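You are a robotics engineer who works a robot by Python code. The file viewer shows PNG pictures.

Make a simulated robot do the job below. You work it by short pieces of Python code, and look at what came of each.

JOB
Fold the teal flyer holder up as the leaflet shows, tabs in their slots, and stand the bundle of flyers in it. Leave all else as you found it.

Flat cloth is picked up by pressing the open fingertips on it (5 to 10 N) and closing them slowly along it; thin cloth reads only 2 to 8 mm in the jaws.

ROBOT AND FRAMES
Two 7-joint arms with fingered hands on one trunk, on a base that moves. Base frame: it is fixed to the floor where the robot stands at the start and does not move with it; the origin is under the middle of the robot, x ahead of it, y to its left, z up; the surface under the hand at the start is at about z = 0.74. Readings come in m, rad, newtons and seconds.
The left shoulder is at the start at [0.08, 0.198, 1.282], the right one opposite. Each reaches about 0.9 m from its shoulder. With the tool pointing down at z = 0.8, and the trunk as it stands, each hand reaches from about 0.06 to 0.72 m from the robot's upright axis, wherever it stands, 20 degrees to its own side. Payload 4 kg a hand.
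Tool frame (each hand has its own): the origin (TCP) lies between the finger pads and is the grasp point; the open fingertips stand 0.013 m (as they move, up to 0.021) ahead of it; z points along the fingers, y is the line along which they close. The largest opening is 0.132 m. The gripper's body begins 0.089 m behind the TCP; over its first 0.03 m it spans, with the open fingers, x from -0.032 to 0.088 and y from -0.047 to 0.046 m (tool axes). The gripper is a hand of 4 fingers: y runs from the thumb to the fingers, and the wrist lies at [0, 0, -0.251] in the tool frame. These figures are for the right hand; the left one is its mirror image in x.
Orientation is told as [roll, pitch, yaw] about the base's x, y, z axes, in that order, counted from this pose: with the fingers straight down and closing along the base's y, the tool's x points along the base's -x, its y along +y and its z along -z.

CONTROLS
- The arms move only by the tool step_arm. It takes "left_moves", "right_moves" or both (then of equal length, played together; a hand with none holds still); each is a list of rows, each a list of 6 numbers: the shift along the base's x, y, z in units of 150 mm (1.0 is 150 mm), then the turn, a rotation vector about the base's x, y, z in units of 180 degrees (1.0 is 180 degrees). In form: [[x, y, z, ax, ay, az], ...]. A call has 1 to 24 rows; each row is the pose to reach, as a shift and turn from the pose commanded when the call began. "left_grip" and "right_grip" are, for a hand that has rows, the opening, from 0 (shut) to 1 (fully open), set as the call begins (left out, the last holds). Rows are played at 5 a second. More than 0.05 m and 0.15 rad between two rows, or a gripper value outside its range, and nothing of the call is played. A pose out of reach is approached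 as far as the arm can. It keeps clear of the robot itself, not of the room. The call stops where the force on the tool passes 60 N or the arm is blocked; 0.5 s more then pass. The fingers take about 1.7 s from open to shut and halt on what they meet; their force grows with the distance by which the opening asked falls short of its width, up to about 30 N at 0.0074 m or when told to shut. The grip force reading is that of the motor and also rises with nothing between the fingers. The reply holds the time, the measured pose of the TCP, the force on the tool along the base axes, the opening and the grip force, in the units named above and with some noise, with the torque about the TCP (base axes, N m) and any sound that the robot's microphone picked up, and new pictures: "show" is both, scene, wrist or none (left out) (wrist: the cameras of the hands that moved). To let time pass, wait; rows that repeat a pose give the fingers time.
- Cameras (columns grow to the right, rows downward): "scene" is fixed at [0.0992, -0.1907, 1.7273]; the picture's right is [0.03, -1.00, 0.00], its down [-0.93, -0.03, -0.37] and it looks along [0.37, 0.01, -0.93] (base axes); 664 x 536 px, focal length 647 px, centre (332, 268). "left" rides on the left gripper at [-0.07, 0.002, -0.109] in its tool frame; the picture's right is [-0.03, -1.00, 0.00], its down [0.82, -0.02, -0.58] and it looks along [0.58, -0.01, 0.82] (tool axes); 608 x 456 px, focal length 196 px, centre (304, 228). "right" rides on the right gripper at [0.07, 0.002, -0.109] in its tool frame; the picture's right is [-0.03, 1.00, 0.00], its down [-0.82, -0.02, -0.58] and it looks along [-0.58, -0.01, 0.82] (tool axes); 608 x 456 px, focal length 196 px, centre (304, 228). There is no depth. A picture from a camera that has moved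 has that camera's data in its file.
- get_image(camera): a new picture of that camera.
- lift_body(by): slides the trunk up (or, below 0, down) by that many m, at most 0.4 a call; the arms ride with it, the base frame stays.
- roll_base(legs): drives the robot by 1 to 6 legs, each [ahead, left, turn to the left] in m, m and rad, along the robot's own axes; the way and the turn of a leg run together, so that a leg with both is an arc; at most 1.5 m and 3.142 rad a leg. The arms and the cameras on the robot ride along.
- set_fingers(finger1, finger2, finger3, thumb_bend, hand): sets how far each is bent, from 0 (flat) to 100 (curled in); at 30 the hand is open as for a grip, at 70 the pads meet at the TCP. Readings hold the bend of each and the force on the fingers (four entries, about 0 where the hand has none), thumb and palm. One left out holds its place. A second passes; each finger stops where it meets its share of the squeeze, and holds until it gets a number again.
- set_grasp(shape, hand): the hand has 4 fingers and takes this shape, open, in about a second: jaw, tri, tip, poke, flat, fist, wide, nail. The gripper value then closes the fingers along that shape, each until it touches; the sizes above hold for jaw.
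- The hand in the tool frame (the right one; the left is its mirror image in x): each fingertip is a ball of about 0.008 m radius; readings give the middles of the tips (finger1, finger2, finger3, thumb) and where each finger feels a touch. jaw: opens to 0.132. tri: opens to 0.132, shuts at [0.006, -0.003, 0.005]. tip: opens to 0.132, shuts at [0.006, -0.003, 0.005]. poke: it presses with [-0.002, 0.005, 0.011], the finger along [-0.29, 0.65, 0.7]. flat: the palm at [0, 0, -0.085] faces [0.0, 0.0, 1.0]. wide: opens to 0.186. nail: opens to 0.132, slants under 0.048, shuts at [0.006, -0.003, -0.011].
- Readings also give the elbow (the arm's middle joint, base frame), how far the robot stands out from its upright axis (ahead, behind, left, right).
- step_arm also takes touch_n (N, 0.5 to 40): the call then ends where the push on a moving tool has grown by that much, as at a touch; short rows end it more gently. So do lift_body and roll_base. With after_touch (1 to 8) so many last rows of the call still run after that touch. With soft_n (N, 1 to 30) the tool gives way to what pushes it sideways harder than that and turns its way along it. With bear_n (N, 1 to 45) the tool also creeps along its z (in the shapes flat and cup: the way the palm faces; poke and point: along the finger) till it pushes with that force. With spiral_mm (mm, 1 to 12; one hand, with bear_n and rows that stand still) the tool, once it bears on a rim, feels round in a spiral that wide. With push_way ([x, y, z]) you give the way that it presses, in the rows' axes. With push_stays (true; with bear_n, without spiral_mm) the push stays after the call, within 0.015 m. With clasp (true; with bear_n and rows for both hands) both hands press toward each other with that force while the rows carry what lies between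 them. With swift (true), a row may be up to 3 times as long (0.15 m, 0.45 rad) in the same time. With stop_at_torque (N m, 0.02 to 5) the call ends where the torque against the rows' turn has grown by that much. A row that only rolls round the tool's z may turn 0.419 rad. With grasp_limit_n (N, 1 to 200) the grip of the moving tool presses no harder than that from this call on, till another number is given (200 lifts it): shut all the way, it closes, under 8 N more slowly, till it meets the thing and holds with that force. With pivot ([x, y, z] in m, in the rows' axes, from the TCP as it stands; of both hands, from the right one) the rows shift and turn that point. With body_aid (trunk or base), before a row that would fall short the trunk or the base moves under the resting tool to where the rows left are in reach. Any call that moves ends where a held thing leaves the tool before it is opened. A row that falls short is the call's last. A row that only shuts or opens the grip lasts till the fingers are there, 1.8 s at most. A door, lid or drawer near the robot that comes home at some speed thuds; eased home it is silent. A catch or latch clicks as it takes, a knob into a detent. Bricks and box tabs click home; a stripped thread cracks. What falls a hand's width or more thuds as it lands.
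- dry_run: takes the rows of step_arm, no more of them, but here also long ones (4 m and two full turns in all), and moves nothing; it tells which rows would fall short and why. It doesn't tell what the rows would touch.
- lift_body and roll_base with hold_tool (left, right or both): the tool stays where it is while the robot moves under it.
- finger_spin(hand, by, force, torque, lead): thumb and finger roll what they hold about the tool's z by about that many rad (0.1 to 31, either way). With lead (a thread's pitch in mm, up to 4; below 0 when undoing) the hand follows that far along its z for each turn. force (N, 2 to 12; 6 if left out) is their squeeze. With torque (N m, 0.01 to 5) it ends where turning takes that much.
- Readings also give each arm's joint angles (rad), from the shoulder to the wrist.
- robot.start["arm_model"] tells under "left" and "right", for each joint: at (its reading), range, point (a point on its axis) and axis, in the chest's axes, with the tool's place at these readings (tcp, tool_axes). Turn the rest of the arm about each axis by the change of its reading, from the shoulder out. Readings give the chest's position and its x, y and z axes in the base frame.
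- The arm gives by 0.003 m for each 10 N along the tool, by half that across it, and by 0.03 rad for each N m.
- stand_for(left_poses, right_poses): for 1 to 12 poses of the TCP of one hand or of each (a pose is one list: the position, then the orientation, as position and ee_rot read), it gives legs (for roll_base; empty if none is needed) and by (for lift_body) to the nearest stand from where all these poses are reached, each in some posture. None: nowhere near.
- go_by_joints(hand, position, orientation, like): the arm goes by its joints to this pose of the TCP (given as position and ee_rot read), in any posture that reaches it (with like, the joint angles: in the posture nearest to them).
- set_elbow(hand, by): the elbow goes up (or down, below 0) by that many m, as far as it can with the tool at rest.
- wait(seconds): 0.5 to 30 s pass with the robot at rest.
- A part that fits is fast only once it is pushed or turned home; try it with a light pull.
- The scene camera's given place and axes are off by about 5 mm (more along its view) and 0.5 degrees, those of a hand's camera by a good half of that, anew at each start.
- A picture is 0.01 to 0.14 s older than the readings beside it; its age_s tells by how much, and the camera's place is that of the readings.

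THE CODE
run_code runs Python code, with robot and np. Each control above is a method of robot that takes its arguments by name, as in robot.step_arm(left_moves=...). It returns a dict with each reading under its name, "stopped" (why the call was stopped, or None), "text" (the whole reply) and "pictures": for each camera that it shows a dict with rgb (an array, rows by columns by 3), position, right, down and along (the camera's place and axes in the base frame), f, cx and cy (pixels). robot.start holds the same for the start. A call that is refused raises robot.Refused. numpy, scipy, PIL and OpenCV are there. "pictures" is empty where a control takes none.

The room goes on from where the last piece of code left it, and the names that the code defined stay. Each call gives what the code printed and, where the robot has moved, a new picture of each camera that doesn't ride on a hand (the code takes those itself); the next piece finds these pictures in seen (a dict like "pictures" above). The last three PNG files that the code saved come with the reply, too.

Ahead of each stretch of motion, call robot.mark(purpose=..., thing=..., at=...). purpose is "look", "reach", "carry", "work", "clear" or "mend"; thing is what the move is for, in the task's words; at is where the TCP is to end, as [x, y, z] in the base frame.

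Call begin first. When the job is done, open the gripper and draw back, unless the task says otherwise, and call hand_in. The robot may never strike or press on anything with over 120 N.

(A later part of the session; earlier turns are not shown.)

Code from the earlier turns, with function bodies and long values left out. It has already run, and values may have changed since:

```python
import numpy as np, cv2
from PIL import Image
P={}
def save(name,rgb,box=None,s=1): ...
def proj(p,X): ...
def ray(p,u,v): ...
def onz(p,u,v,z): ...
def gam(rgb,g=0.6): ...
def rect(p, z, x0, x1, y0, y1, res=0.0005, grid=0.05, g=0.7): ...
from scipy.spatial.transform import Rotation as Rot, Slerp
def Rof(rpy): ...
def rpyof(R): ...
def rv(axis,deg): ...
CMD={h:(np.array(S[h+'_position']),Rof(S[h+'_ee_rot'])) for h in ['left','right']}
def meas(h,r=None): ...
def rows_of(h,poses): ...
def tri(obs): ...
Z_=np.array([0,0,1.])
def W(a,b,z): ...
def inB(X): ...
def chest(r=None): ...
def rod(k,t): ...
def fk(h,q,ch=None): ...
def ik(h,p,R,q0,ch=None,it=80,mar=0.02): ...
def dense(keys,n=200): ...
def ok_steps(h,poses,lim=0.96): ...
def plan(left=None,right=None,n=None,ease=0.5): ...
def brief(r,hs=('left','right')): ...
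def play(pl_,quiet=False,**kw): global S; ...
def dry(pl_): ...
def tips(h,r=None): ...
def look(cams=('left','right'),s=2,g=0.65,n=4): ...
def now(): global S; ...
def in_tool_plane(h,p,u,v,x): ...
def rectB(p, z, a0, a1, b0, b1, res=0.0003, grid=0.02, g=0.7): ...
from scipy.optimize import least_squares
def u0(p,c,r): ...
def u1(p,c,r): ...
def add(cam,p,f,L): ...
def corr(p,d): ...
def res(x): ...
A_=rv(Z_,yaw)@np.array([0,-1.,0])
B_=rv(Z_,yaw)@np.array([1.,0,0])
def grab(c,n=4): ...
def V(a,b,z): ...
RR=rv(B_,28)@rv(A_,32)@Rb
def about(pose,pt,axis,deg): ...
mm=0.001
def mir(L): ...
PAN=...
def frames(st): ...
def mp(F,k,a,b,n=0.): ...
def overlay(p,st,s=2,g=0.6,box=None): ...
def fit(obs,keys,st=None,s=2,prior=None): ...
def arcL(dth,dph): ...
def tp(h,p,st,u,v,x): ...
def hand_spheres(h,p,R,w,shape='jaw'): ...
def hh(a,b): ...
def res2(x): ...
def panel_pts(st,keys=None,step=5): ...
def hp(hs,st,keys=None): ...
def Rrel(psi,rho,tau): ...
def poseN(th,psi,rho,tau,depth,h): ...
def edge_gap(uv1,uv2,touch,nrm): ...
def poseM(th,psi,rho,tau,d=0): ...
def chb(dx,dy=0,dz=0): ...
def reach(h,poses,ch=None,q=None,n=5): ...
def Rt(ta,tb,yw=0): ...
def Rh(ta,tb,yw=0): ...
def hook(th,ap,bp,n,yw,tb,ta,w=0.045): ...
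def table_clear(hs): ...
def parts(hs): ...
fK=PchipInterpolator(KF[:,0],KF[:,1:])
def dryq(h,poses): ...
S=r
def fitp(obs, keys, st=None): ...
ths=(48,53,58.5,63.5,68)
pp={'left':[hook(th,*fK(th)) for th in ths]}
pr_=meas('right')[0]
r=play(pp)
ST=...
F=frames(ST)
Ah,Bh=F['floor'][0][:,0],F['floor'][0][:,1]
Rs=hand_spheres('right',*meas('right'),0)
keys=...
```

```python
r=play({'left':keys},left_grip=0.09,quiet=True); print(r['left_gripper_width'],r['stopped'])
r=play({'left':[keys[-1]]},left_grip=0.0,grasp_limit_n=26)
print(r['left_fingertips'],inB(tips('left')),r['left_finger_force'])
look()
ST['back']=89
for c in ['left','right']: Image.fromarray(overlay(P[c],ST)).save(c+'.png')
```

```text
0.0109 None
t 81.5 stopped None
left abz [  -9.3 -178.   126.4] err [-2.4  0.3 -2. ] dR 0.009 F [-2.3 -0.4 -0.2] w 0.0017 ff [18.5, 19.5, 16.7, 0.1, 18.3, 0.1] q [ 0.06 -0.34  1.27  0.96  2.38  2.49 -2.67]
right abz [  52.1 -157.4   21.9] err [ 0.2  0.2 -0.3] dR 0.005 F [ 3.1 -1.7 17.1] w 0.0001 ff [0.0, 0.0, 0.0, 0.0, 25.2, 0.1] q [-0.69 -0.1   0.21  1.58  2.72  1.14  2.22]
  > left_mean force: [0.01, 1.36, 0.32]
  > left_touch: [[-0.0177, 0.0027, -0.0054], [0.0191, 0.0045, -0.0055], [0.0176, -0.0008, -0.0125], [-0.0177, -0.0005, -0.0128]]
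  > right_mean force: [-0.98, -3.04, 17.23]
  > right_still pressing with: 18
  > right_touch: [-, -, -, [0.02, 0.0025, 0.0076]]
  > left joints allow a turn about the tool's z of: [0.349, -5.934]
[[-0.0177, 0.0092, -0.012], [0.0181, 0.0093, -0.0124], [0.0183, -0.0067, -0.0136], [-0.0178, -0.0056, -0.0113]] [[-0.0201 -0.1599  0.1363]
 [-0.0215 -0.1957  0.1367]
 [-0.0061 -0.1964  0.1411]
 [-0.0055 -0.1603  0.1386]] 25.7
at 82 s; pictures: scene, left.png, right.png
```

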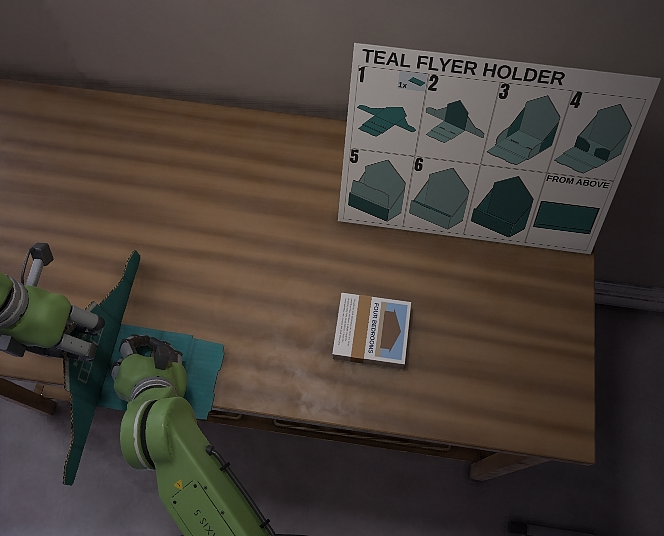

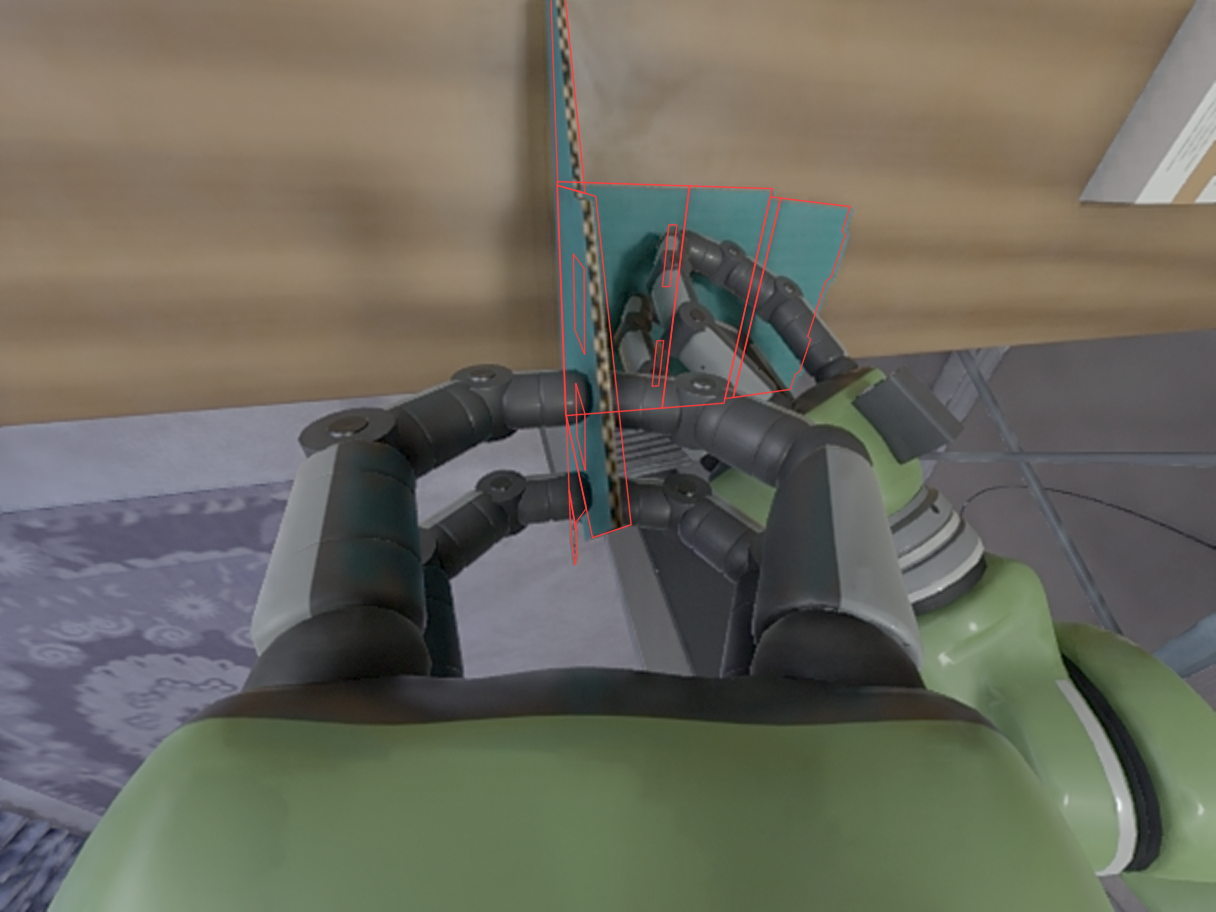

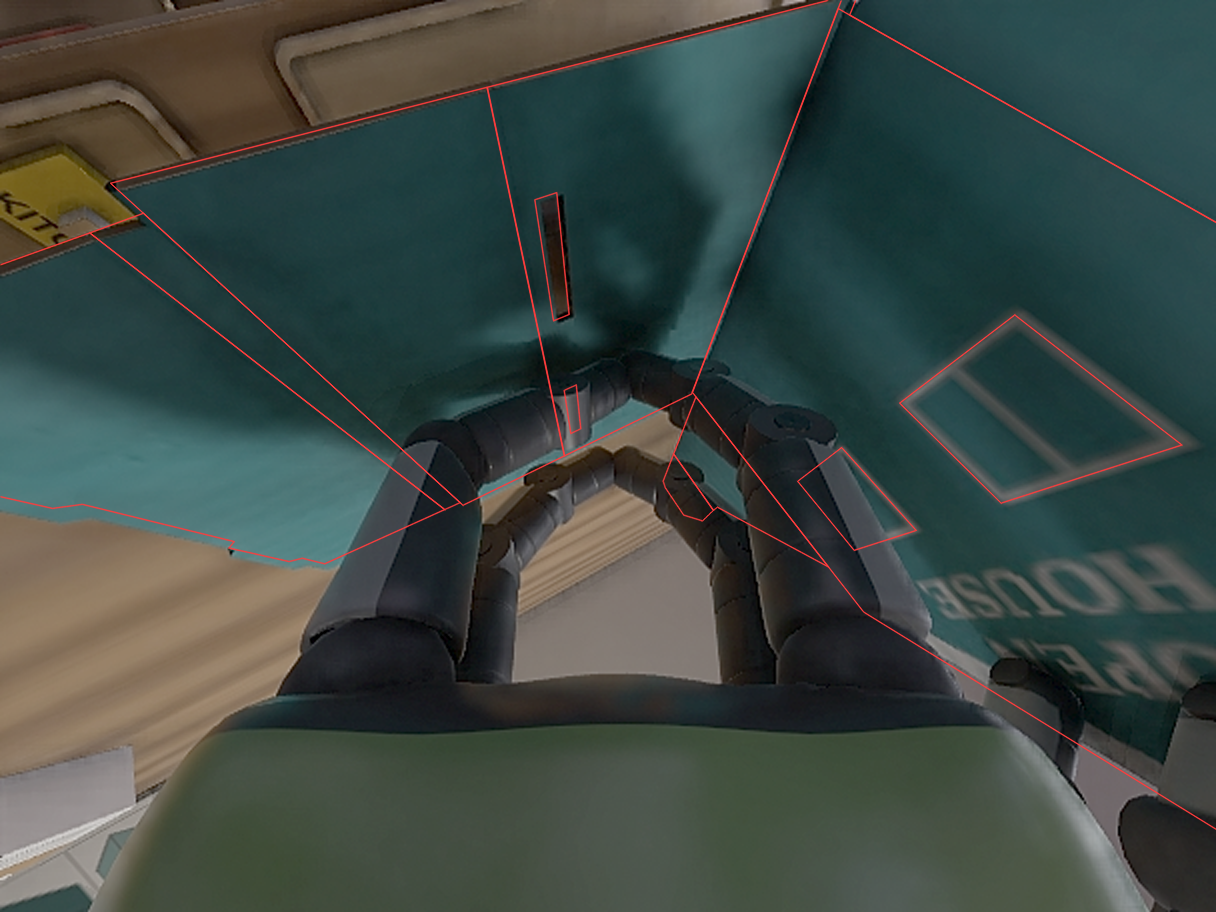

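```python
from scipy.optimize import minimize
ST=fit([('right','front',117.3,-65.7,110,184),('right','floor',62.3,-48,552,199),('right','floor',62.3,-16.3,566,320),('right','back',-61.5,-12.5,900,404),('right','back',-61.5,-43.5,1016,315),('right','back',-92.5,-12.5,1002,503),
 ('left','floor',0,65.7,556,183),('left','inner',170,58.3,851,207),('left','back',-114.4,64.2,586,195)],['da','db','dyaw','back'])
F=frames(ST); Hh=mp(F,'floor',0,0); Ah,Bh=F['floor'][0][:,0],F['floor'][0][:,1]
def HP(a,b,z): return np.array([Hh[0],Hh[1],0.74])+(a*Ah+b*Bh+z*Z_)*mm
def inH(X): d=np.asarray(X)-np.array([Hh[0],Hh[1],0.74]); return np.round(np.stack([d@Ah,d@Bh,d@Z_],-1)*1000,1)
def Rh(ta,tb,yw=0): return rv(Z_,ST['dyaw'])@Rt(ta,tb,yw)
POLY={k:np.array(PAN[k][0],float)*mm for k in PAN}
def sd_panel(X,Fk,poly):
    R,t=Fk; L=(X-t)@R; p=L[:,:2]; a=poly; b=np.roll(poly,-1,0); ab=b-a
    tt=np.clip(((p[:,None]-a)*ab).sum(-1)/(ab*ab).sum(-1),0,1); d2=(((p[:,None]-a-tt[...,None]*ab))**2).sum(-1).min(1)
    cond=((a[:,1]>p[:,None,1])!=(b[:,1]>p[:,None,1])); xin=a[:,0]+(p[:,None,1]-a[:,1])*ab[:,0]/np.where(ab[:,1]==0,1e-12,ab[:,1])
    ins=(cond&(p[:,None,0]<xin)).sum(1)%2==1
    return np.sqrt(np.where(ins,0,d2)+L[:,2]**2)-0.001
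WID=dict(back=128,sF=92,sN=92,eF=43,eN=43,front=131,rim=124,inner=123)
def simulate(poses,ws,st,rest,act,s=25,sub=4,lim={},shape='jaw',show=True,others=()):
    st=dict(st);rest=dict(rest);out=[]
    for i in range(1,len(poses)):
        sl=Slerp([0,1],Rot.from_matrix([poses[i-1][1],poses[i][1]]))
        nsub=max(sub,int(np.linalg.norm(poses[i][0]-poses[i-1][0])/0.003))
        for u in np.arange(1,nsub+1)/nsub:
            X,rad=hand_spheres('right',poses[i-1][0]*(1-u)+poses[i][0]*u,sl(u).as_matrix(),ws[i-1]*(1-u)+ws[i]*u,shape); X=X[:68];rad=rad[:68]
            x0=np.array([st[k] for k in act])
            def E(x):
                d=dict(st);d.update(zip(act,x));Fq=frames(d);e=0
                for k,v in zip(act,x):
                    z=abs(v-rest[k]); e+=WID[k]*(0.5*z*z/s if z<s else z-s/2)
                    if k in lim: e+=300*max(0,v-lim[k])**2
                    e+=3e3*(np.maximum(0,rad-sd_panel(X,Fq[k],POLY[k]))**2).sum()*1e6
                return e+2*((x-x0)**2).sum()
            so=minimize(E,x0,method='L-BFGS-B',bounds=[(v-9,v+9) for v in x0],options=dict(maxiter=30,eps=1e-3))
            for k,v in zip(act,so.x): st[k]=float(v); rest[k]=float(np.clip(rest[k],v-s,v+s))
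        Fq=frames(st); cl={k:sd_panel(X,Fq[k],POLY[k])-rad for k in list(act)+list(others)}
        if show: print(i,inH(poses[i][0]),{k:round(st[k]) for k in act},{k:(round(cl[k].min()*1000),int(cl[k].argmin())) for k in cl},'low',round(float(((X[:,2]-rad).min()-0.7418)*1000)))
    return st,rest
def arm_spheres(h,q):
    pts=fk(h,q)[2]; L=[np.r_[pts[3]*(1-u)+pts[4]*u,0.055] for u in (0,0.5,1)]+[np.r_[pts[4]*(1-u)+pts[5]*u,0.048] for u in np.linspace(0.15,0.85,6)]+[np.r_[pts[5],0.062]]
    L=np.array(L); return L[:,:3],L[:,3]
def cat(a,b): return np.r_[a[0],b[0]],np.r_[a[1],b[1]]
def checkR(poses,ws,Lpose=None):
    Lp=Lpose or meas('left'); ql,_=ik('left',*Lp,S['left_joint angles'])
    Ls=cat(hand_spheres('left',*Lp,0.002,'nail'),arm_spheres('left',ql)); q=np.array(S['right_joint angles']);prev=CMD['right'];o=[]
    for (p,R),w in zip(poses,ws):
        sl=Slerp([0,1],Rot.from_matrix([prev[1],R]))
        for u in (0.34,0.67,1): q,e=ik('right',prev[0]*(1-u)+p*u,sl(u).as_matrix(),q)
        prev=(p,R); o.append((round(hh(cat(hand_spheres('right',p,R,w),arm_spheres('right',q)),Ls)*1000),round(float(q[4]),2),round(float(q[6]),1),round(e*1000)))
    print('(clear,q5,q7,err)',o)
def side_pose(sg,phi,yw,ta,tb,w=0.05,d=55,z=24,off=9):
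    # the pushing ball nearer the hinge stands outside the side panel; sg=-1 near, +1 far
    c,s_=np.cos(np.radians(phi)),np.sin(np.radians(phi)); R=Rh(ta,tb,yw)
    ball=HP(d*s_-off*c,sg*(64.2+d*c+off*s_),z)
    return (ball-R@np.array([-0.018,-sg*(w/2+0.008),0.005]),R)
def near_path(end): return [side_pose(-1,ph,25+65*ph/115,24-4*ph/115,20,z=30,off=9+17*max(0,1-ph/55)) for ph in list(np.arange(-4,end-5,12))+[end]]
def far_path(end): return [side_pose(1,ph,155-65*ph/115,17,8,z=34,off=9+17*max(0,1-ph/55)) for ph in list(np.arange(-4,end-5,12))+[end]]
st0={**ST,'back':90.}; r0={k:0. for k in WID}
pn=near_path(112); pn=[(pn[0][0]+Z_*0.06,pn[0][1])]+pn
s1,r1=simulate(pn,[0.05]*len(pn),st0,r0,['sN','eN'],others=['back']); checkR(pn,[0.05]*len(pn))
pf=far_path(112); pf=[(pf[0][0]+Z_*0.06,pf[0][1])]+pf
s1,r1=simulate(pf,[0.05]*len(pf),{**st0,'sN':88},r0,['sF','eF'],others=['back','sN','eN']); checkR(pn[-1:]+pf,[0.05]*20)
```

```text
{'da': -6.6, 'db': -177.8, 'dyaw': -2.5, 'back': 87.8} res [ 1.   0.1 -3.1 -0.5 -2.5 -0.6 -0.8 -1.   0.2 -2.1  0.8 -0.2  1.  -1.4 -0.1 -0.1  1.2 -0.7]
1 [   4.5 -122.5   17.8] {'sN': 0, 'eN': 0} {'sN': (19, 27), 'eN': (8, 35), 'back': (31, 27)} low -13
2 [  20.7 -123.1   19.4] {'sN': 4, 'eN': 4} {'sN': (11, 10), 'eN': (0, 35), 'back': (41, 27)} low -10
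3 [  36.9 -119.6   21.2] {'sN': 14, 'eN': 8} {'sN': (5, 13), 'eN': (0, 41), 'back': (49, 13)} low -6
4 [  52.1 -112.3   23.1] {'sN': 26, 'eN': 12} {'sN': (2, 13), 'eN': (0, 41), 'back': (48, 13)} low -2
5 [  65.2 -101.3   25.3] {'sN': 40, 'eN': 8} {'sN': (0, 13), 'eN': (0, 41), 'back': (47, 13)} low 2
6 [ 75.3 -87.5  27.5] {'sN': 56, 'eN': 1} {'sN': (0, 13), 'eN': (2, 41), 'back': (47, 13)} low 3
7 [ 80.7 -74.7  29.8] {'sN': 68, 'eN': 0} {'sN': (0, 13), 'eN': (4, 41), 'back': (47, 13)} low 3
8 [ 83.6 -60.9  32.2] {'sN': 80, 'eN': 0} {'sN': (0, 13), 'eN': (5, 13), 'back': (47, 13)} low 4
9 [ 83.7 -46.6  34.5] {'sN': 92, 'eN': 0} {'sN': (0, 13), 'eN': (5, 13), 'back': (47, 13)} low 5
10 [ 81.  -32.3  36.8] {'sN': 104, 'eN': 0} {'sN': (0, 13), 'eN': (5, 13), 'back': (47, 13)} low 6
11 [ 77.6 -23.2  38.3] {'sN': 112, 'eN': 0} {'sN': (0, 13), 'eN': (5, 13), 'back': (45, 13)} low 7
(clear,q5,q7,err) [(-4, 2.45, 1.9, 0), (18, 2.54, 2.0, 0), (28, 2.54, 1.9, 0), (40, 2.55, 1.7, 0), (53, 2.56, 1.5, 0), (65, 2.58, 1.4, 0), (73, 2.6, 1.2, 0), (77, 2.61, 1.0, 0), (74, 2.62, 0.9, 0), (64, 2.63, 0.7, 0), (54, 2.63, 0.6, 0), (47, 2.63, 0.5, 0)]
1 [  6.4 120.3  28.3] {'sF': 0, 'eF': 0} {'sF': (17, 55), 'eF': (7, 55), 'back': (21, 57), 'sN': (132, 4), 'eN': (134, 5)} low 3
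2 [ 21.7 120.7  27.7] {'sF': 7, 'eF': 4} {'sF': (13, 27), 'eF': (0, 55), 'back': (30, 56), 'sN': (129, 5), 'eN': (130, 5)} low 2
3 [ 37.1 117.   27.2] {'sF': 17, 'eF': 10} {'sF': (8, 27), 'eF': (0, 55), 'back': (39, 56), 'sN': (123, 5), 'eN': (123, 5)} low 1
4 [ 51.4 109.4  26.8] {'sF': 28, 'eF': 15} {'sF': (3, 27), 'eF': (0, 55), 'back': (46, 16), 'sN': (114, 5), 'eN': (113, 5)} low 0
5 [63.7 98.2 26.7] {'sF': 40, 'eF': 14} {'sF': (0, 27), 'eF': (0, 55), 'back': (47, 27), 'sN': (102, 5), 'eN': (100, 5)} low 0
6 [73.  84.2 26.7] {'sF': 56, 'eF': 3} {'sF': (0, 27), 'eF': (1, 55), 'back': (47, 27), 'sN': (88, 5), 'eN': (85, 5)} low 0
7 [77.7 71.2 26.9] {'sF': 68, 'eF': 1} {'sF': (0, 27), 'eF': (3, 55), 'back': (47, 27), 'sN': (75, 5), 'eN': (72, 5)} low 0
8 [79.9 57.2 27.2] {'sF': 80, 'eF': 0} {'sF': (0, 27), 'eF': (5, 25), 'back': (47, 27), 'sN': (61, 6), 'eN': (58, 5)} low 1
9 [79.5 42.7 27.7] {'sF': 92, 'eF': 0} {'sF': (0, 27), 'eF': (5, 27), 'back': (47, 27), 'sN': (47, 6), 'eN': (45, 6)} low 2
10 [76.3 28.4 28.4] {'sF': 104, 'eF': 0} {'sF': (0, 27), 'eF': (5, 27), 'back': (47, 27), 'sN': (33, 7), 'eN': (33, 7)} low 3
11 [72.6 19.1 28.9] {'sF': 112, 'eF': 0} {'sF': (0, 27), 'eF': (5, 27), 'back': (45, 13), 'sN': (25, 7), 'eN': (26, 7)} low 4
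(clear,q5,q7,err) [(47, 2.63, 0.5, 0), (11, 2.76, -1.0, 0), (10, 2.84, -0.9, 0), (15, 2.83, -0.9, 0), (19, 2.82, -0.8, 0), (22, 2.8, -0.7, 0), (24, 2.78, -0.6, 0), (25, 2.76, -0.5, 0), (24, 2.75, -0.4, 0), (23, 2.73, -0.2, 0), (21, 2.72, -0.1, 0), (19, 2.7, 0.0, 0), (15, 2.7, 0.1, 0)]
at 82 s; pictures: none, as the robot has not moved
```

```python
def near_path(end): return [side_pose(-1,ph,25+65*ph/115,32-10*ph/115,20,z=37-5*ph/115,off=9+17*max(0,1-ph/55)) for ph in list(np.arange(-4,end-5,12))+[end]]
pn=near_path(112); preN=(pn[0][0]+Z_*0.052,pn[0][1])
pc,Rc=CMD['left']
robot.mark(purpose='work',thing='hold the back panel down on the table',at=list(map(float,pc)))
r=play({'left':[(pc-Z_*0.001,Rc)]*4},bear_n=9,push_way=[0,0,-1],push_stays=True)
CMD['left']=(np.r_[pc[:2],meas('left')[0][2]-0.002],Rc); L0=CMD['left']
CMD['right']=(meas('right')[0]-Z_*0.005,RR)
offs=[0,0,1,4,8,12,15.5,17.5,17.5,17.5,15,11,7,4,3,3,3,3]
Lp=[about(L0,Hh,Bh,t) for t in offs]
sl=Slerp([0,1],Rot.from_matrix([RR,preN[1]]))
Rk=[(HP(66,12,50),RR),(HP(115,-45,80),sl(0.4).as_matrix()),(HP(112,-95,85),sl(0.8).as_matrix()),(HP(50,-122,82),preN[1]),preN]
Rp=plan(right=Rk,n=len(offs))['right']; print(len(Rp),ok_steps('left',Lp))
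ql=np.array(S['left_joint angles']);qr=np.array(S['right_joint angles']);o=[]
for i,(a,b) in enumerate(zip(Lp,Rp)):
    ql,_=ik('left',*a,ql);qr,_=ik('right',*b,qr); hs=hand_spheres('right',*b,min(0.05,0.012*i))
    o.append((round(1000*hh(cat(hand_spheres('left',*a,0.002,'nail'),arm_spheres('left',ql)),cat(hs,arm_spheres('right',qr)))),min(hp(hs,{**ST,'back':87.8+offs[i]},['back','sN','eN']).values())))
print(o); dry({'left':Lp,'right':Rp})
```

```text
t 82.5 stopped None
left abz [  -9.5 -178.5  125.5] err [0. 0. 0.] dR 0.000 F [-3.7 -2.5  9.5] w 0.002 ff [20.9, 22.7, 19.2, 0.0, 21.5, 0.0] q [ 0.05 -0.33  1.26  0.96  2.38  2.48 -2.66]
right abz [  52.1 -157.6   22. ] err [ 0.2  0.  -0.2] dR 0.004 F [ 5.5 -0.2 17.9] w 0.0001 ff [0.0, 0.1, 0.0, 0.0, 25.9, 0.1] q [-0.69 -0.1   0.21  1.58  2.72  1.13  2.22]
  > left_mean force: [-3.24, 3.75, 8.83]
  > left_still pressing with: 9
  > left_touch: [[-0.0185, 0.0031, -0.0061], [0.0185, 0.0025, -0.0062], [0.0177, -0.0014, -0.0119], [-0.0176, -0.0017, -0.0127]]
  > right_mean force: [1.24, -3.74, 16.73]
  > right_still pressing with: 18
  > right_touch: [-, -, -, [0.0199, 0.0015, 0.0075]]
  > left joints allow a turn about the tool's z of: [0.349, -5.934]
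18 True
[(31, 30.2), (28, 29.3), (22, 28.5), (13, 28.2), (4, 30.2), (4, 36.5), (8, 40.6), (17, 39.8), (37, 43.7), (55, 46.0), (66, 48.1), (75, 44.4), (69, 36.3), (60, 30.4), (48, 25.7), (36, 22.6), (26, 23.9), (18, 15.4)]
every row is in reach
left fingertips at the last pose, as now bent (base frame): [[0.344, 0.171, 0.872], [0.308, 0.176, 0.872], [0.306, 0.161, 0.876], [0.342, 0.156, 0.874]]
right fingertips at the last pose, as now bent (base frame): [[0.186, 0.193, 0.796], [0.218, 0.192, 0.812], [0.221, 0.182, 0.808], [0.188, 0.184, 0.796]]
at 83 s; pictures: scene
```

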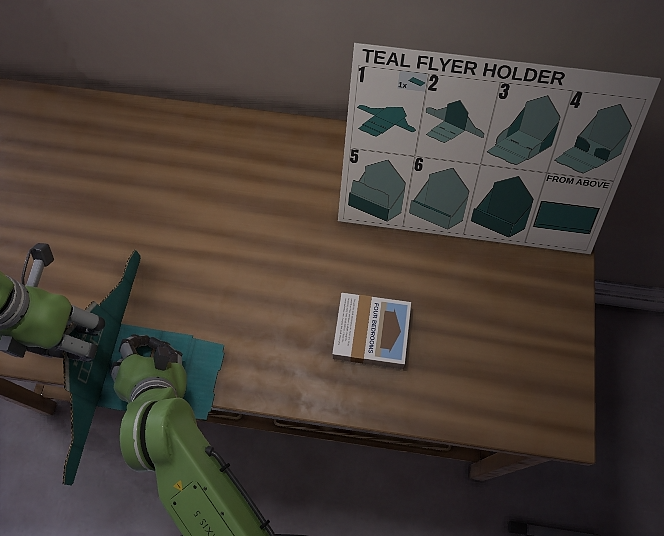

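```python
offs=[0,0,0,0,2,6,10.5,14.5,17.5,17.5,17.5,14.5,10,6,3,3,3,3]
Lp=[about(L0,Hh,Bh,t) for t in offs]
robot.mark(purpose='work',thing='crease the back panel, and reach for the near side wing',at=list(map(float,Lp[-1][0])))
r=play({'left':Lp,'right':Rp},right_grip=0.38)
print(r['right_fingertips'],inH(tips('right')),inH(tips('left')))
look(('scene','left','right'))
ST['back']=90.8
for c in ['left','right']: Image.fromarray(overlay(P[c],ST)).save(c+'.png')
```

```text
t 86.6 stopped None
left abz [  -2.1 -177.   122.2] err [-1.5  1.6 -1.2] dR 0.006 F [-0.3  0.5  1. ] w 0.0013 ff [18.3, 19.7, 16.6, 0.0, 21.1, 0.1] q [ 0.01 -0.35  1.26  0.98  2.35  2.46 -2.62]
right abz [ -10.6 -302.9   64.2] err [-1.1 -2.7 -7.8] dR 0.007 F [ 1.4 -0.7  0.6] w 0.0513 ff [0.0, 0.1, 1.0, 0.1, 0.0, 0.0] q [-1.01 -0.23  0.34  1.76  2.61  1.45  2.01]
  > left_touch: [[-0.0193, 0.0026, -0.0086], [0.0192, 0.0028, -0.0093], [0.0192, -0.0003, -0.0087], [-0.0167, -0.0009, -0.0071]]
  > right_touch: [-, -, [-0.0192, -0.0298, 0.0103], -]
  > left joints allow a turn about the tool's z of: [0.524, -5.934]
  > right joints allow a turn about the tool's z of: [0.873, -5.061]
[[0.0183, 0.0329, 0.0051], [-0.0174, 0.0339, 0.0045], [-0.0184, -0.0337, 0.0048], [0.0187, -0.0332, 0.0047]] [[ -26.2 -151.3   64. ]
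 [ -32.5 -120.9   81.6]
 [  24.8  -95.4   56.3]
 [  30.4 -127.8   39.1]] [[ -6.7  18.6 132.6]
 [ -6.5 -17.2 133. ]
 [  9.1 -17.3 136.7]
 [  6.2  19.2 135.4]]
at 87 s; pictures: scene, scene.png, left.png, right.png
```

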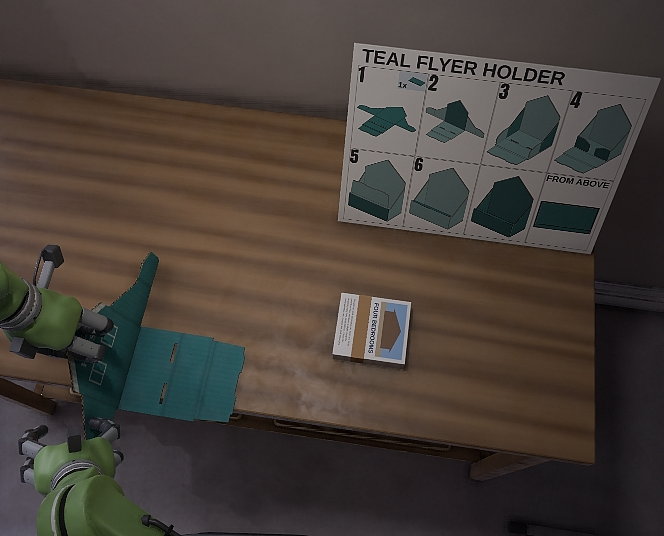

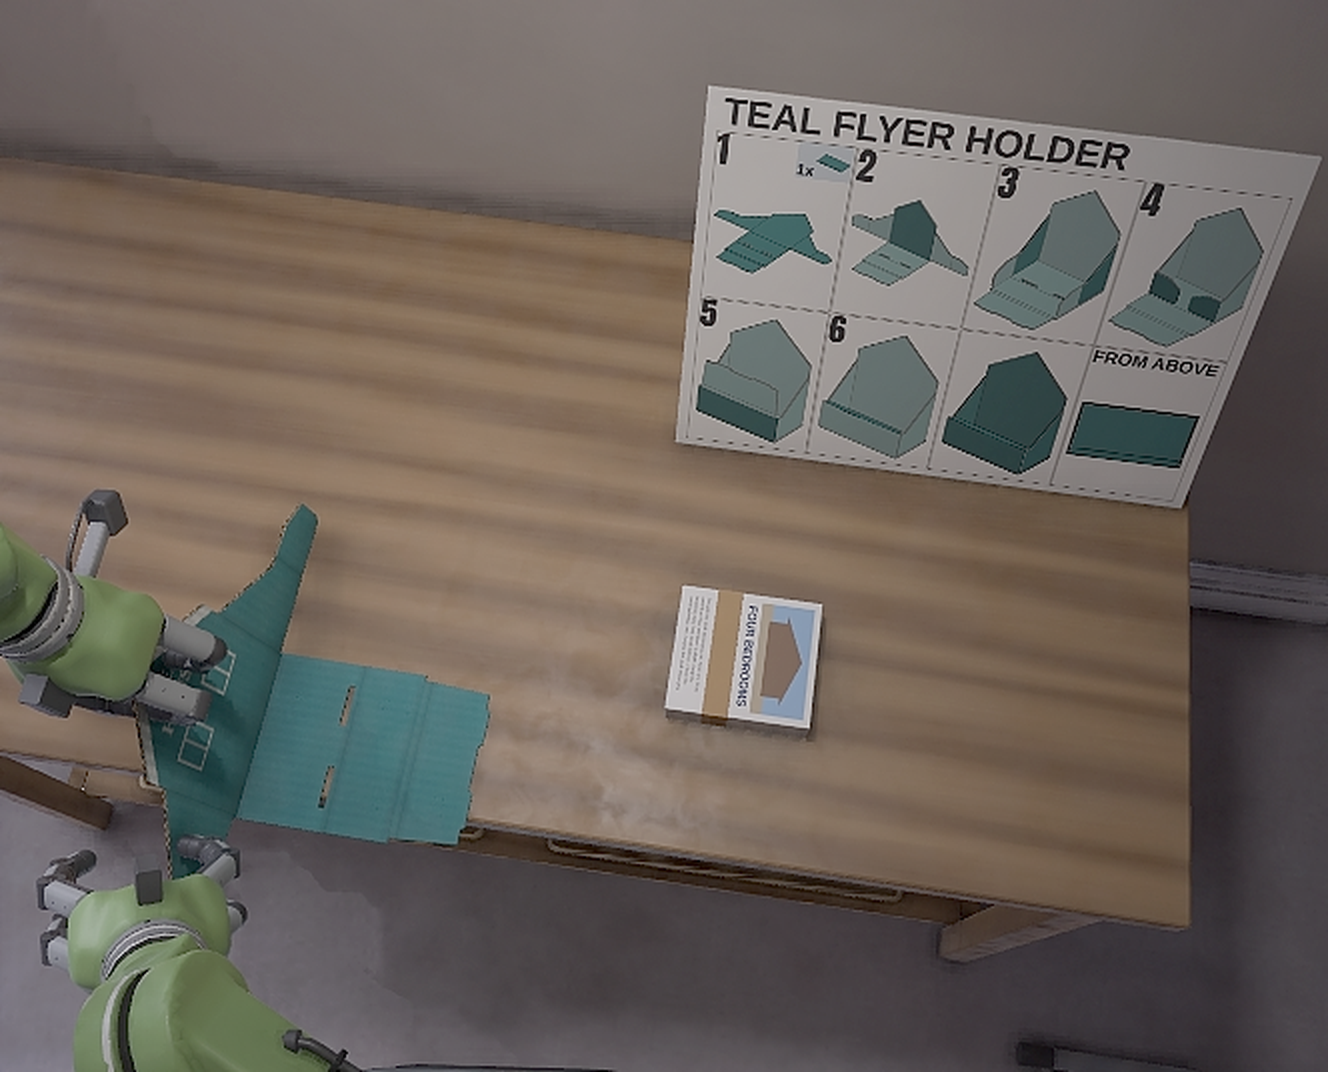

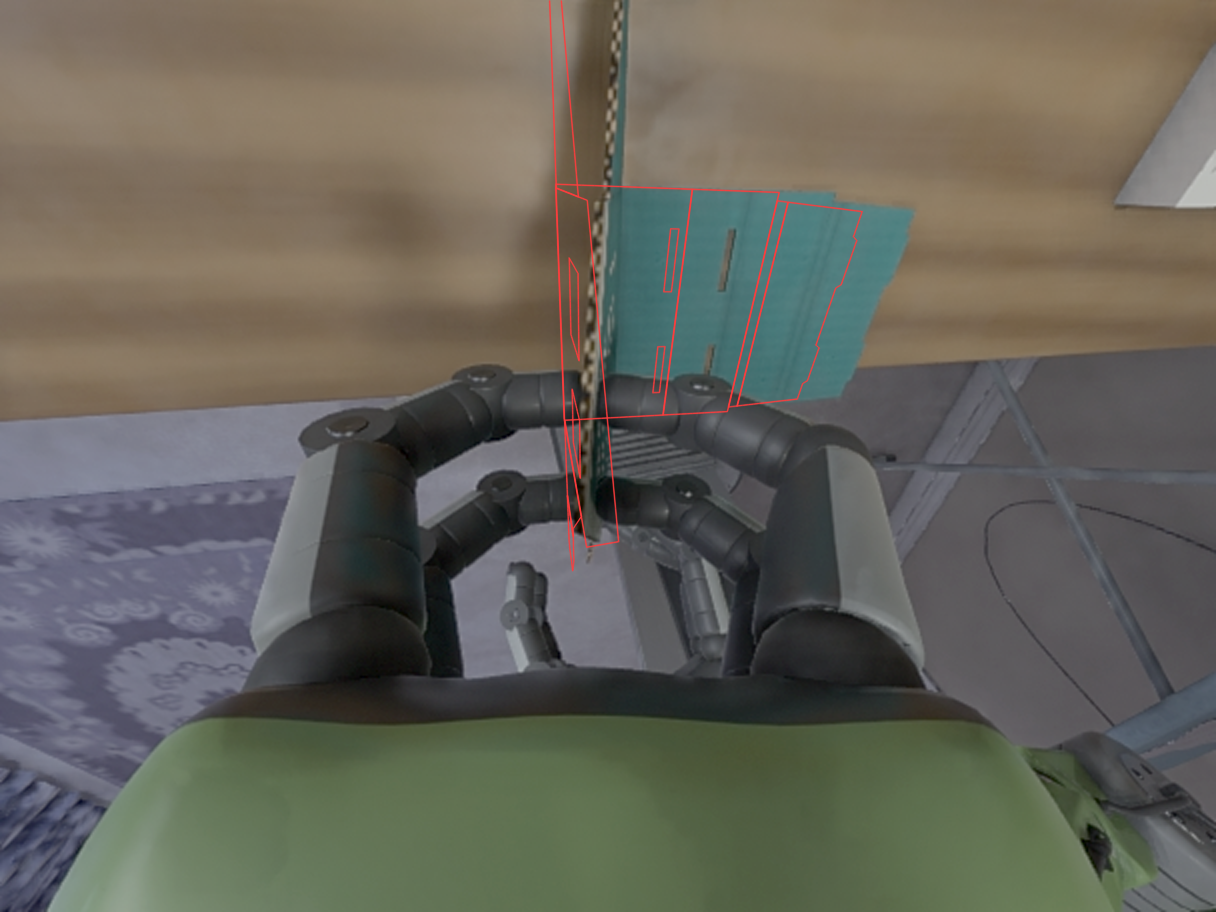

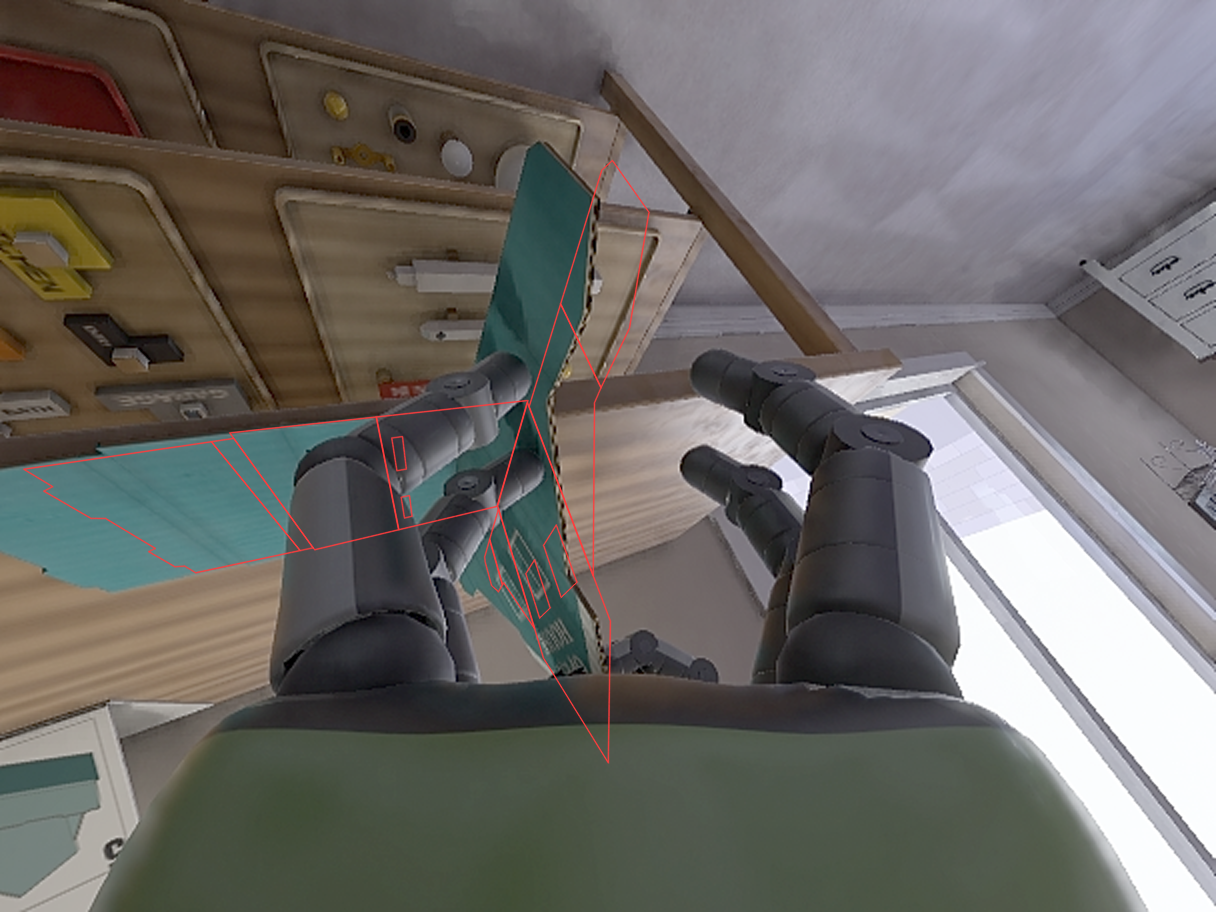

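```python
ST.update(da=20,back=80)
ST=fit([('scene','floor',0,65.7,284,654),('scene','floor',0,-65.7,238,818),('scene','front',117.3,65.7,427,676),('scene','front',117.3,-65.7,388,842),('scene','inner',170,58.3,489,695),('scene','inner',170,-58.3,456,844),
 ('scene','back',-114.4,64.2,202,605),('scene','eF',-32.5,182.5,302,505),
 ('left','front',117.3,65.7,836,193),('left','inner',170,58.3,912,210),('left','floor',62.3,48,731,230),('left','floor',62.3,16.3,722,291),('left','back',-114.4,64.2,600,205)],['da','db','dyaw','back'])
print(fit([('right','eN',-32.5,-182.5,597,198),('right','eN',-8,-182.5,545,143),('right','sN',-46.5,-122,552,392)],['sN','eN']))
for c in ['left','right','scene']: Image.fromarray(overlay(P[c],ST)).save(c+'.png')
```

```text
{'da': 26.4, 'db': -179.8, 'dyaw': -1.8, 'back': 76.4} res [-0.7 -0.2 -0.8  0.4 -0.   0.1 -0.2  0.8  0.7  0.2  1.2  0.5  0.1  0.2 -0.5 -1.1 -0.7 -0.2  0.9 -0.   0.5 -0.1 -0.4  0.1  0.  -0.2]
{'sN': -7.9, 'eN': 1.7} res [ 0.8 -1.6 -0.2 -2.   0.4  3.9]
{'da': 26.411199357642424, 'db': -179.82390341846695, 'dz': 0.0, 'dyaw': -1.7596228561134861, 'pitch': 0, 'roll': 0.0, 'back': 76.39441869203618, 'sF': 0.0, 'sN': -7.878967999354054, 'eF': 0.0, 'eN': 1.6958280605766591, 'front': 0.0, 'rim': 0.0, 'inner': 0.0}
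at 87 s; pictures: left.png, right.png, scene.png
```

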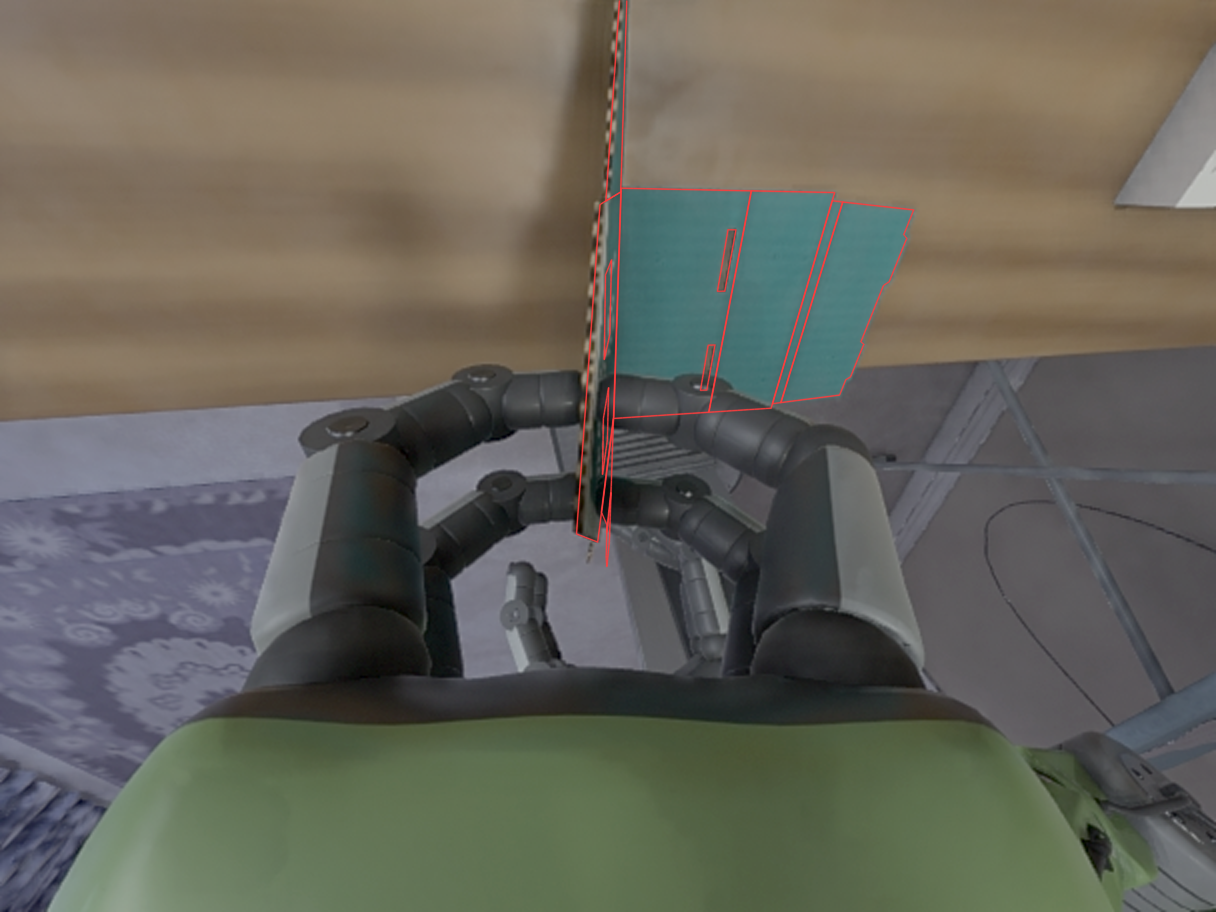

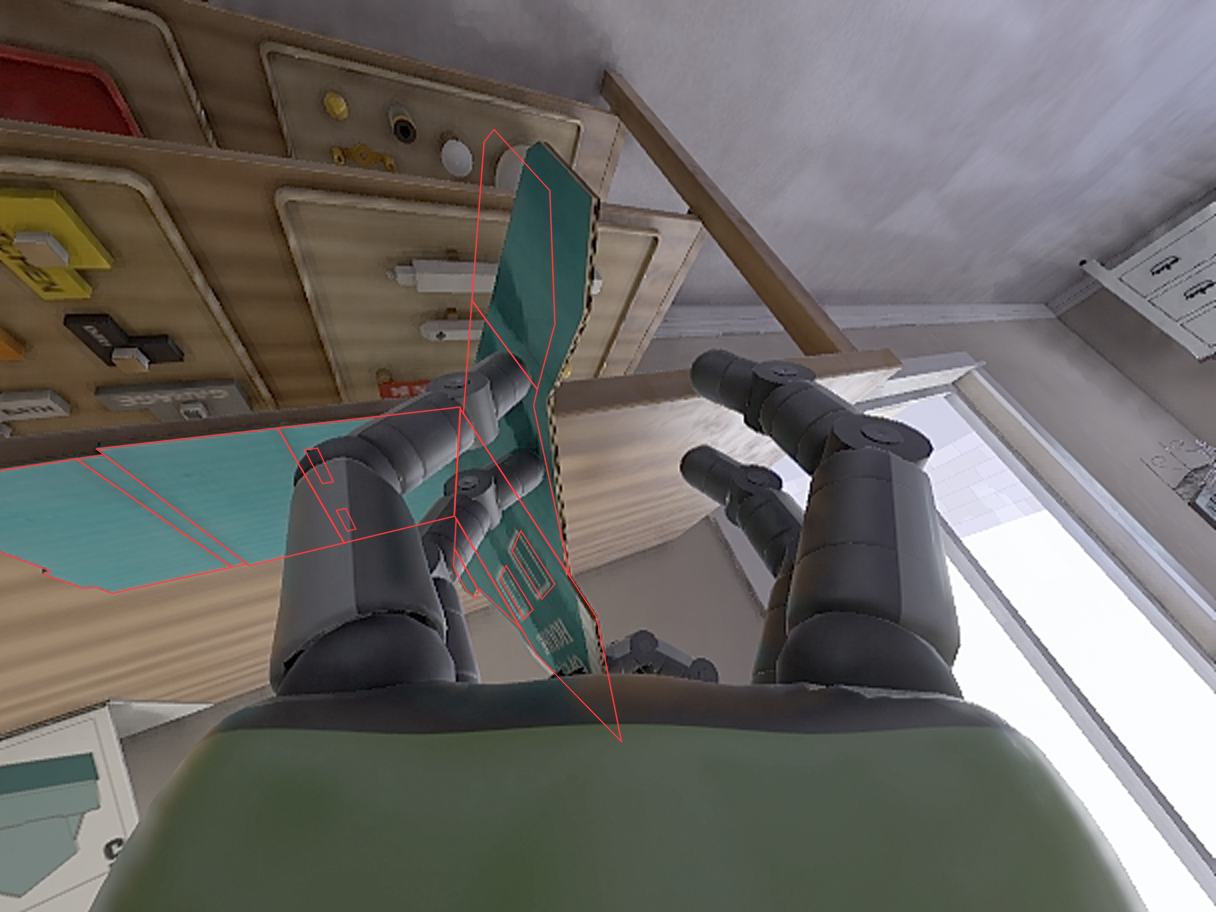

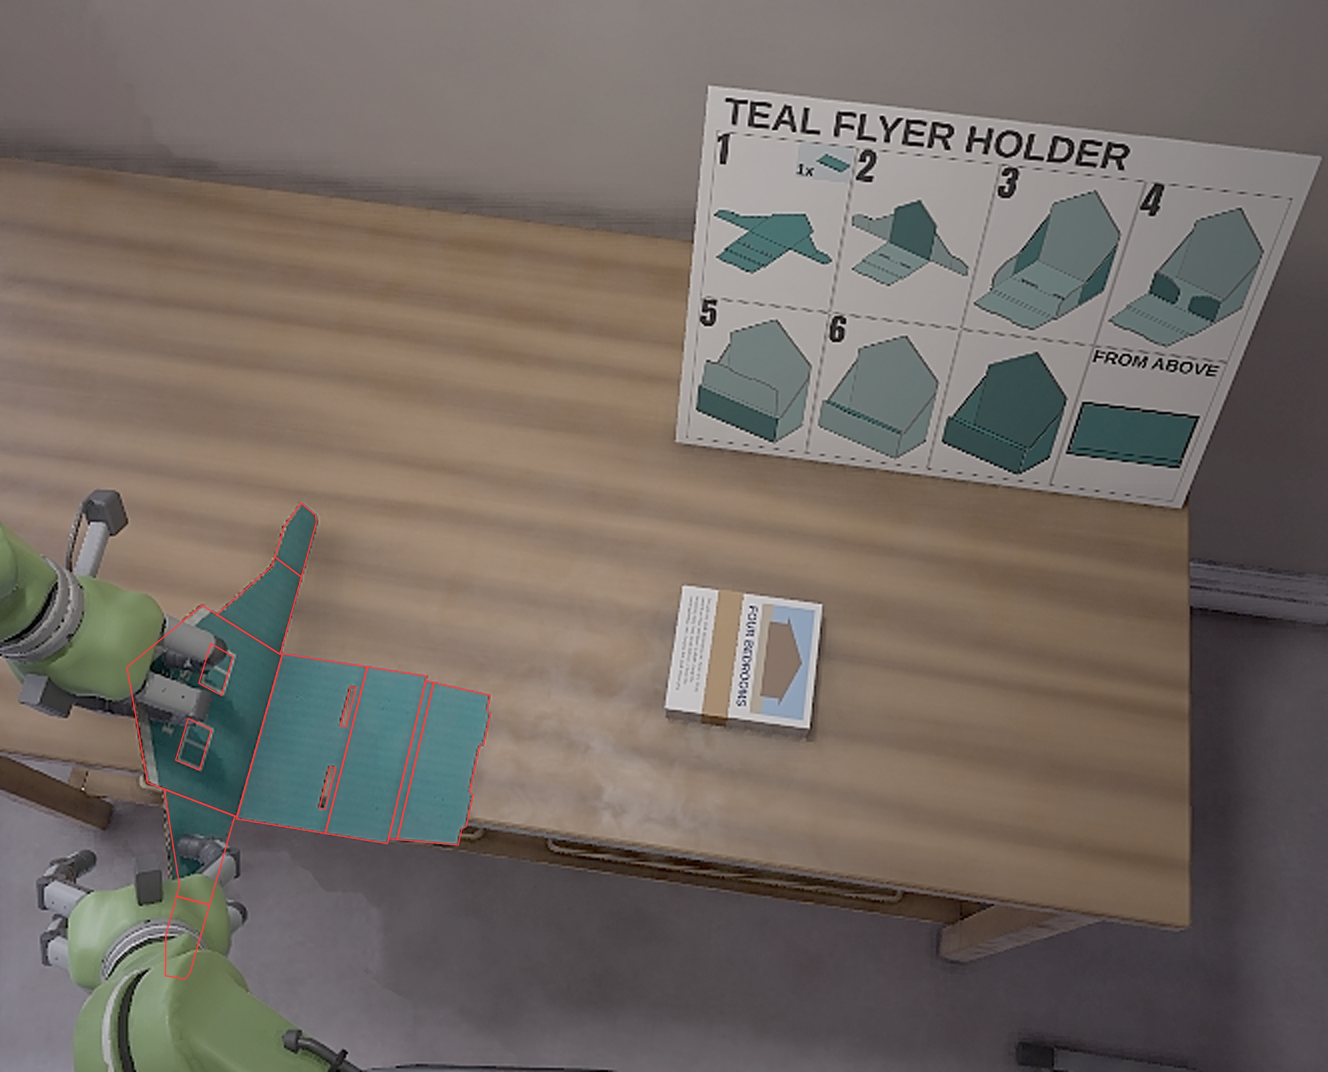

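```python
def setframe():
    global F,Hh,Ah,Bh
    F=frames(ST); Hh=mp(F,'floor',0,0); Ah,Bh=rv(Z_,ST['dyaw'])@A_,rv(Z_,ST['dyaw'])@B_
setframe()
CMD['right']=(meas('right')[0],CMD['right'][1])
def side_pose(sg,phi,yw,ta,tb,w=0.05,d=55,z=24,off=9):
    c,s_=np.cos(np.radians(phi)),np.sin(np.radians(phi)); R=Rh(ta,tb,yw)
    ball=mp(F,'back',-z,sg*(64.2+d*c+off*s_),d*s_-off*c)
    return (ball-R@np.array([-0.018,-sg*(w/2+0.008),0.005]),R)
def near_path(end): return [side_pose(-1,ph,25+65*ph/115,27-9*ph/115,19,z=38-10*ph/115,off=9+15*max(0,1-ph/55)) for ph in list(np.arange(0,end-5,12))+[end]]
def far_path(end): return [side_pose(1,ph,155-65*ph/115,13,8,z=36-9*ph/115,off=9+15*max(0,1-ph/55)) for ph in list(np.arange(-4,end-5,12))+[end]]
pn=near_path(110); mid=(0.5*(CMD['right'][0]+pn[0][0])+Ah*0.006,Slerp([0,1],Rot.from_matrix([CMD['right'][1],pn[0][1]]))(0.5).as_matrix())
pn=[mid]+pn
r0={k:0. for k in WID}
s1,r1=simulate([CMD['right']]+pn,[0.05]*20,{**ST,'sN':-8},r0,['sN','eN'],s=20,others=['back','floor','front']); checkR(pn,[0.05]*len(pn))
print([table_clear(hand_spheres('right',*q,0.05)) for q in pn], ok_steps('right',pn))
```

```text
1 [  -9.1 -123.6   41.4] {'sN': 0, 'eN': 0} {'sN': (12, 27), 'eN': (15, 55), 'back': (28, 27), 'floor': (35, 27), 'front': (56, 23)} low 8
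2 [   3.  -123.1   18.7] {'sN': 0, 'eN': 0} {'sN': (11, 10), 'eN': (0, 36), 'back': (31, 27), 'floor': (21, 27), 'front': (36, 23)} low -13
3 [  18.8 -122.    23.1] {'sN': 9, 'eN': 6} {'sN': (6, 10), 'eN': (0, 35), 'back': (40, 27), 'floor': (22, 27), 'front': (32, 25)} low -7
4 [  34.2 -117.    27.8] {'sN': 17, 'eN': 13} {'sN': (0, 11), 'eN': (0, 35), 'back': (49, 13), 'floor': (23, 27), 'front': (28, 27)} low 0
5 [  48.3 -108.4   32.5] {'sN': 31, 'eN': 6} {'sN': (0, 13), 'eN': (0, 35), 'back': (48, 13), 'floor': (25, 27), 'front': (26, 55)} low 7
6 [ 60.1 -96.6  36.9] {'sN': 46, 'eN': 1} {'sN': (0, 13), 'eN': (2, 41), 'back': (47, 13), 'floor': (26, 55), 'front': (18, 55)} low 14
7 [ 68.4 -83.2  40.7] {'sN': 60, 'eN': 0} {'sN': (0, 13), 'eN': (4, 12), 'back': (47, 13), 'floor': (32, 55), 'front': (20, 55)} low 16
8 [ 73.  -70.   43.7] {'sN': 72, 'eN': 0} {'sN': (0, 13), 'eN': (5, 13), 'back': (47, 13), 'floor': (37, 41), 'front': (25, 55)} low 17
9 [ 75.  -55.9  46.3] {'sN': 84, 'eN': 0} {'sN': (0, 13), 'eN': (5, 13), 'back': (47, 13), 'floor': (28, 41), 'front': (27, 41)} low 18
10 [ 74.3 -41.5  48.2] {'sN': 96, 'eN': 0} {'sN': (0, 13), 'eN': (5, 13), 'back': (47, 13), 'floor': (22, 41), 'front': (20, 41)} low 19
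11 [ 69.9 -25.1  49.6] {'sN': 110, 'eN': 0} {'sN': (0, 13), 'eN': (5, 13), 'back': (46, 13), 'floor': (22, 41), 'front': (20, 41)} low 20
(clear,q5,q7,err) [(41, 2.64, 2.0, 0), (51, 2.64, 1.9, 0), (60, 2.64, 1.8, 0), (69, 2.64, 1.6, 0), (78, 2.64, 1.4, 0), (85, 2.65, 1.2, 0), (90, 2.65, 1.0, 0), (89, 2.64, 0.9, 0), (81, 2.64, 0.7, 0), (71, 2.63, 0.5, 0), (58, 2.61, 0.4, 0)]
[57.0, 47.3, 46.4, 43.7, 40.5, 38.5, 31.0, 28.5, 32.7, 37.0, 26.2] False
at 87 s; pictures: none, as the robot has not moved
```

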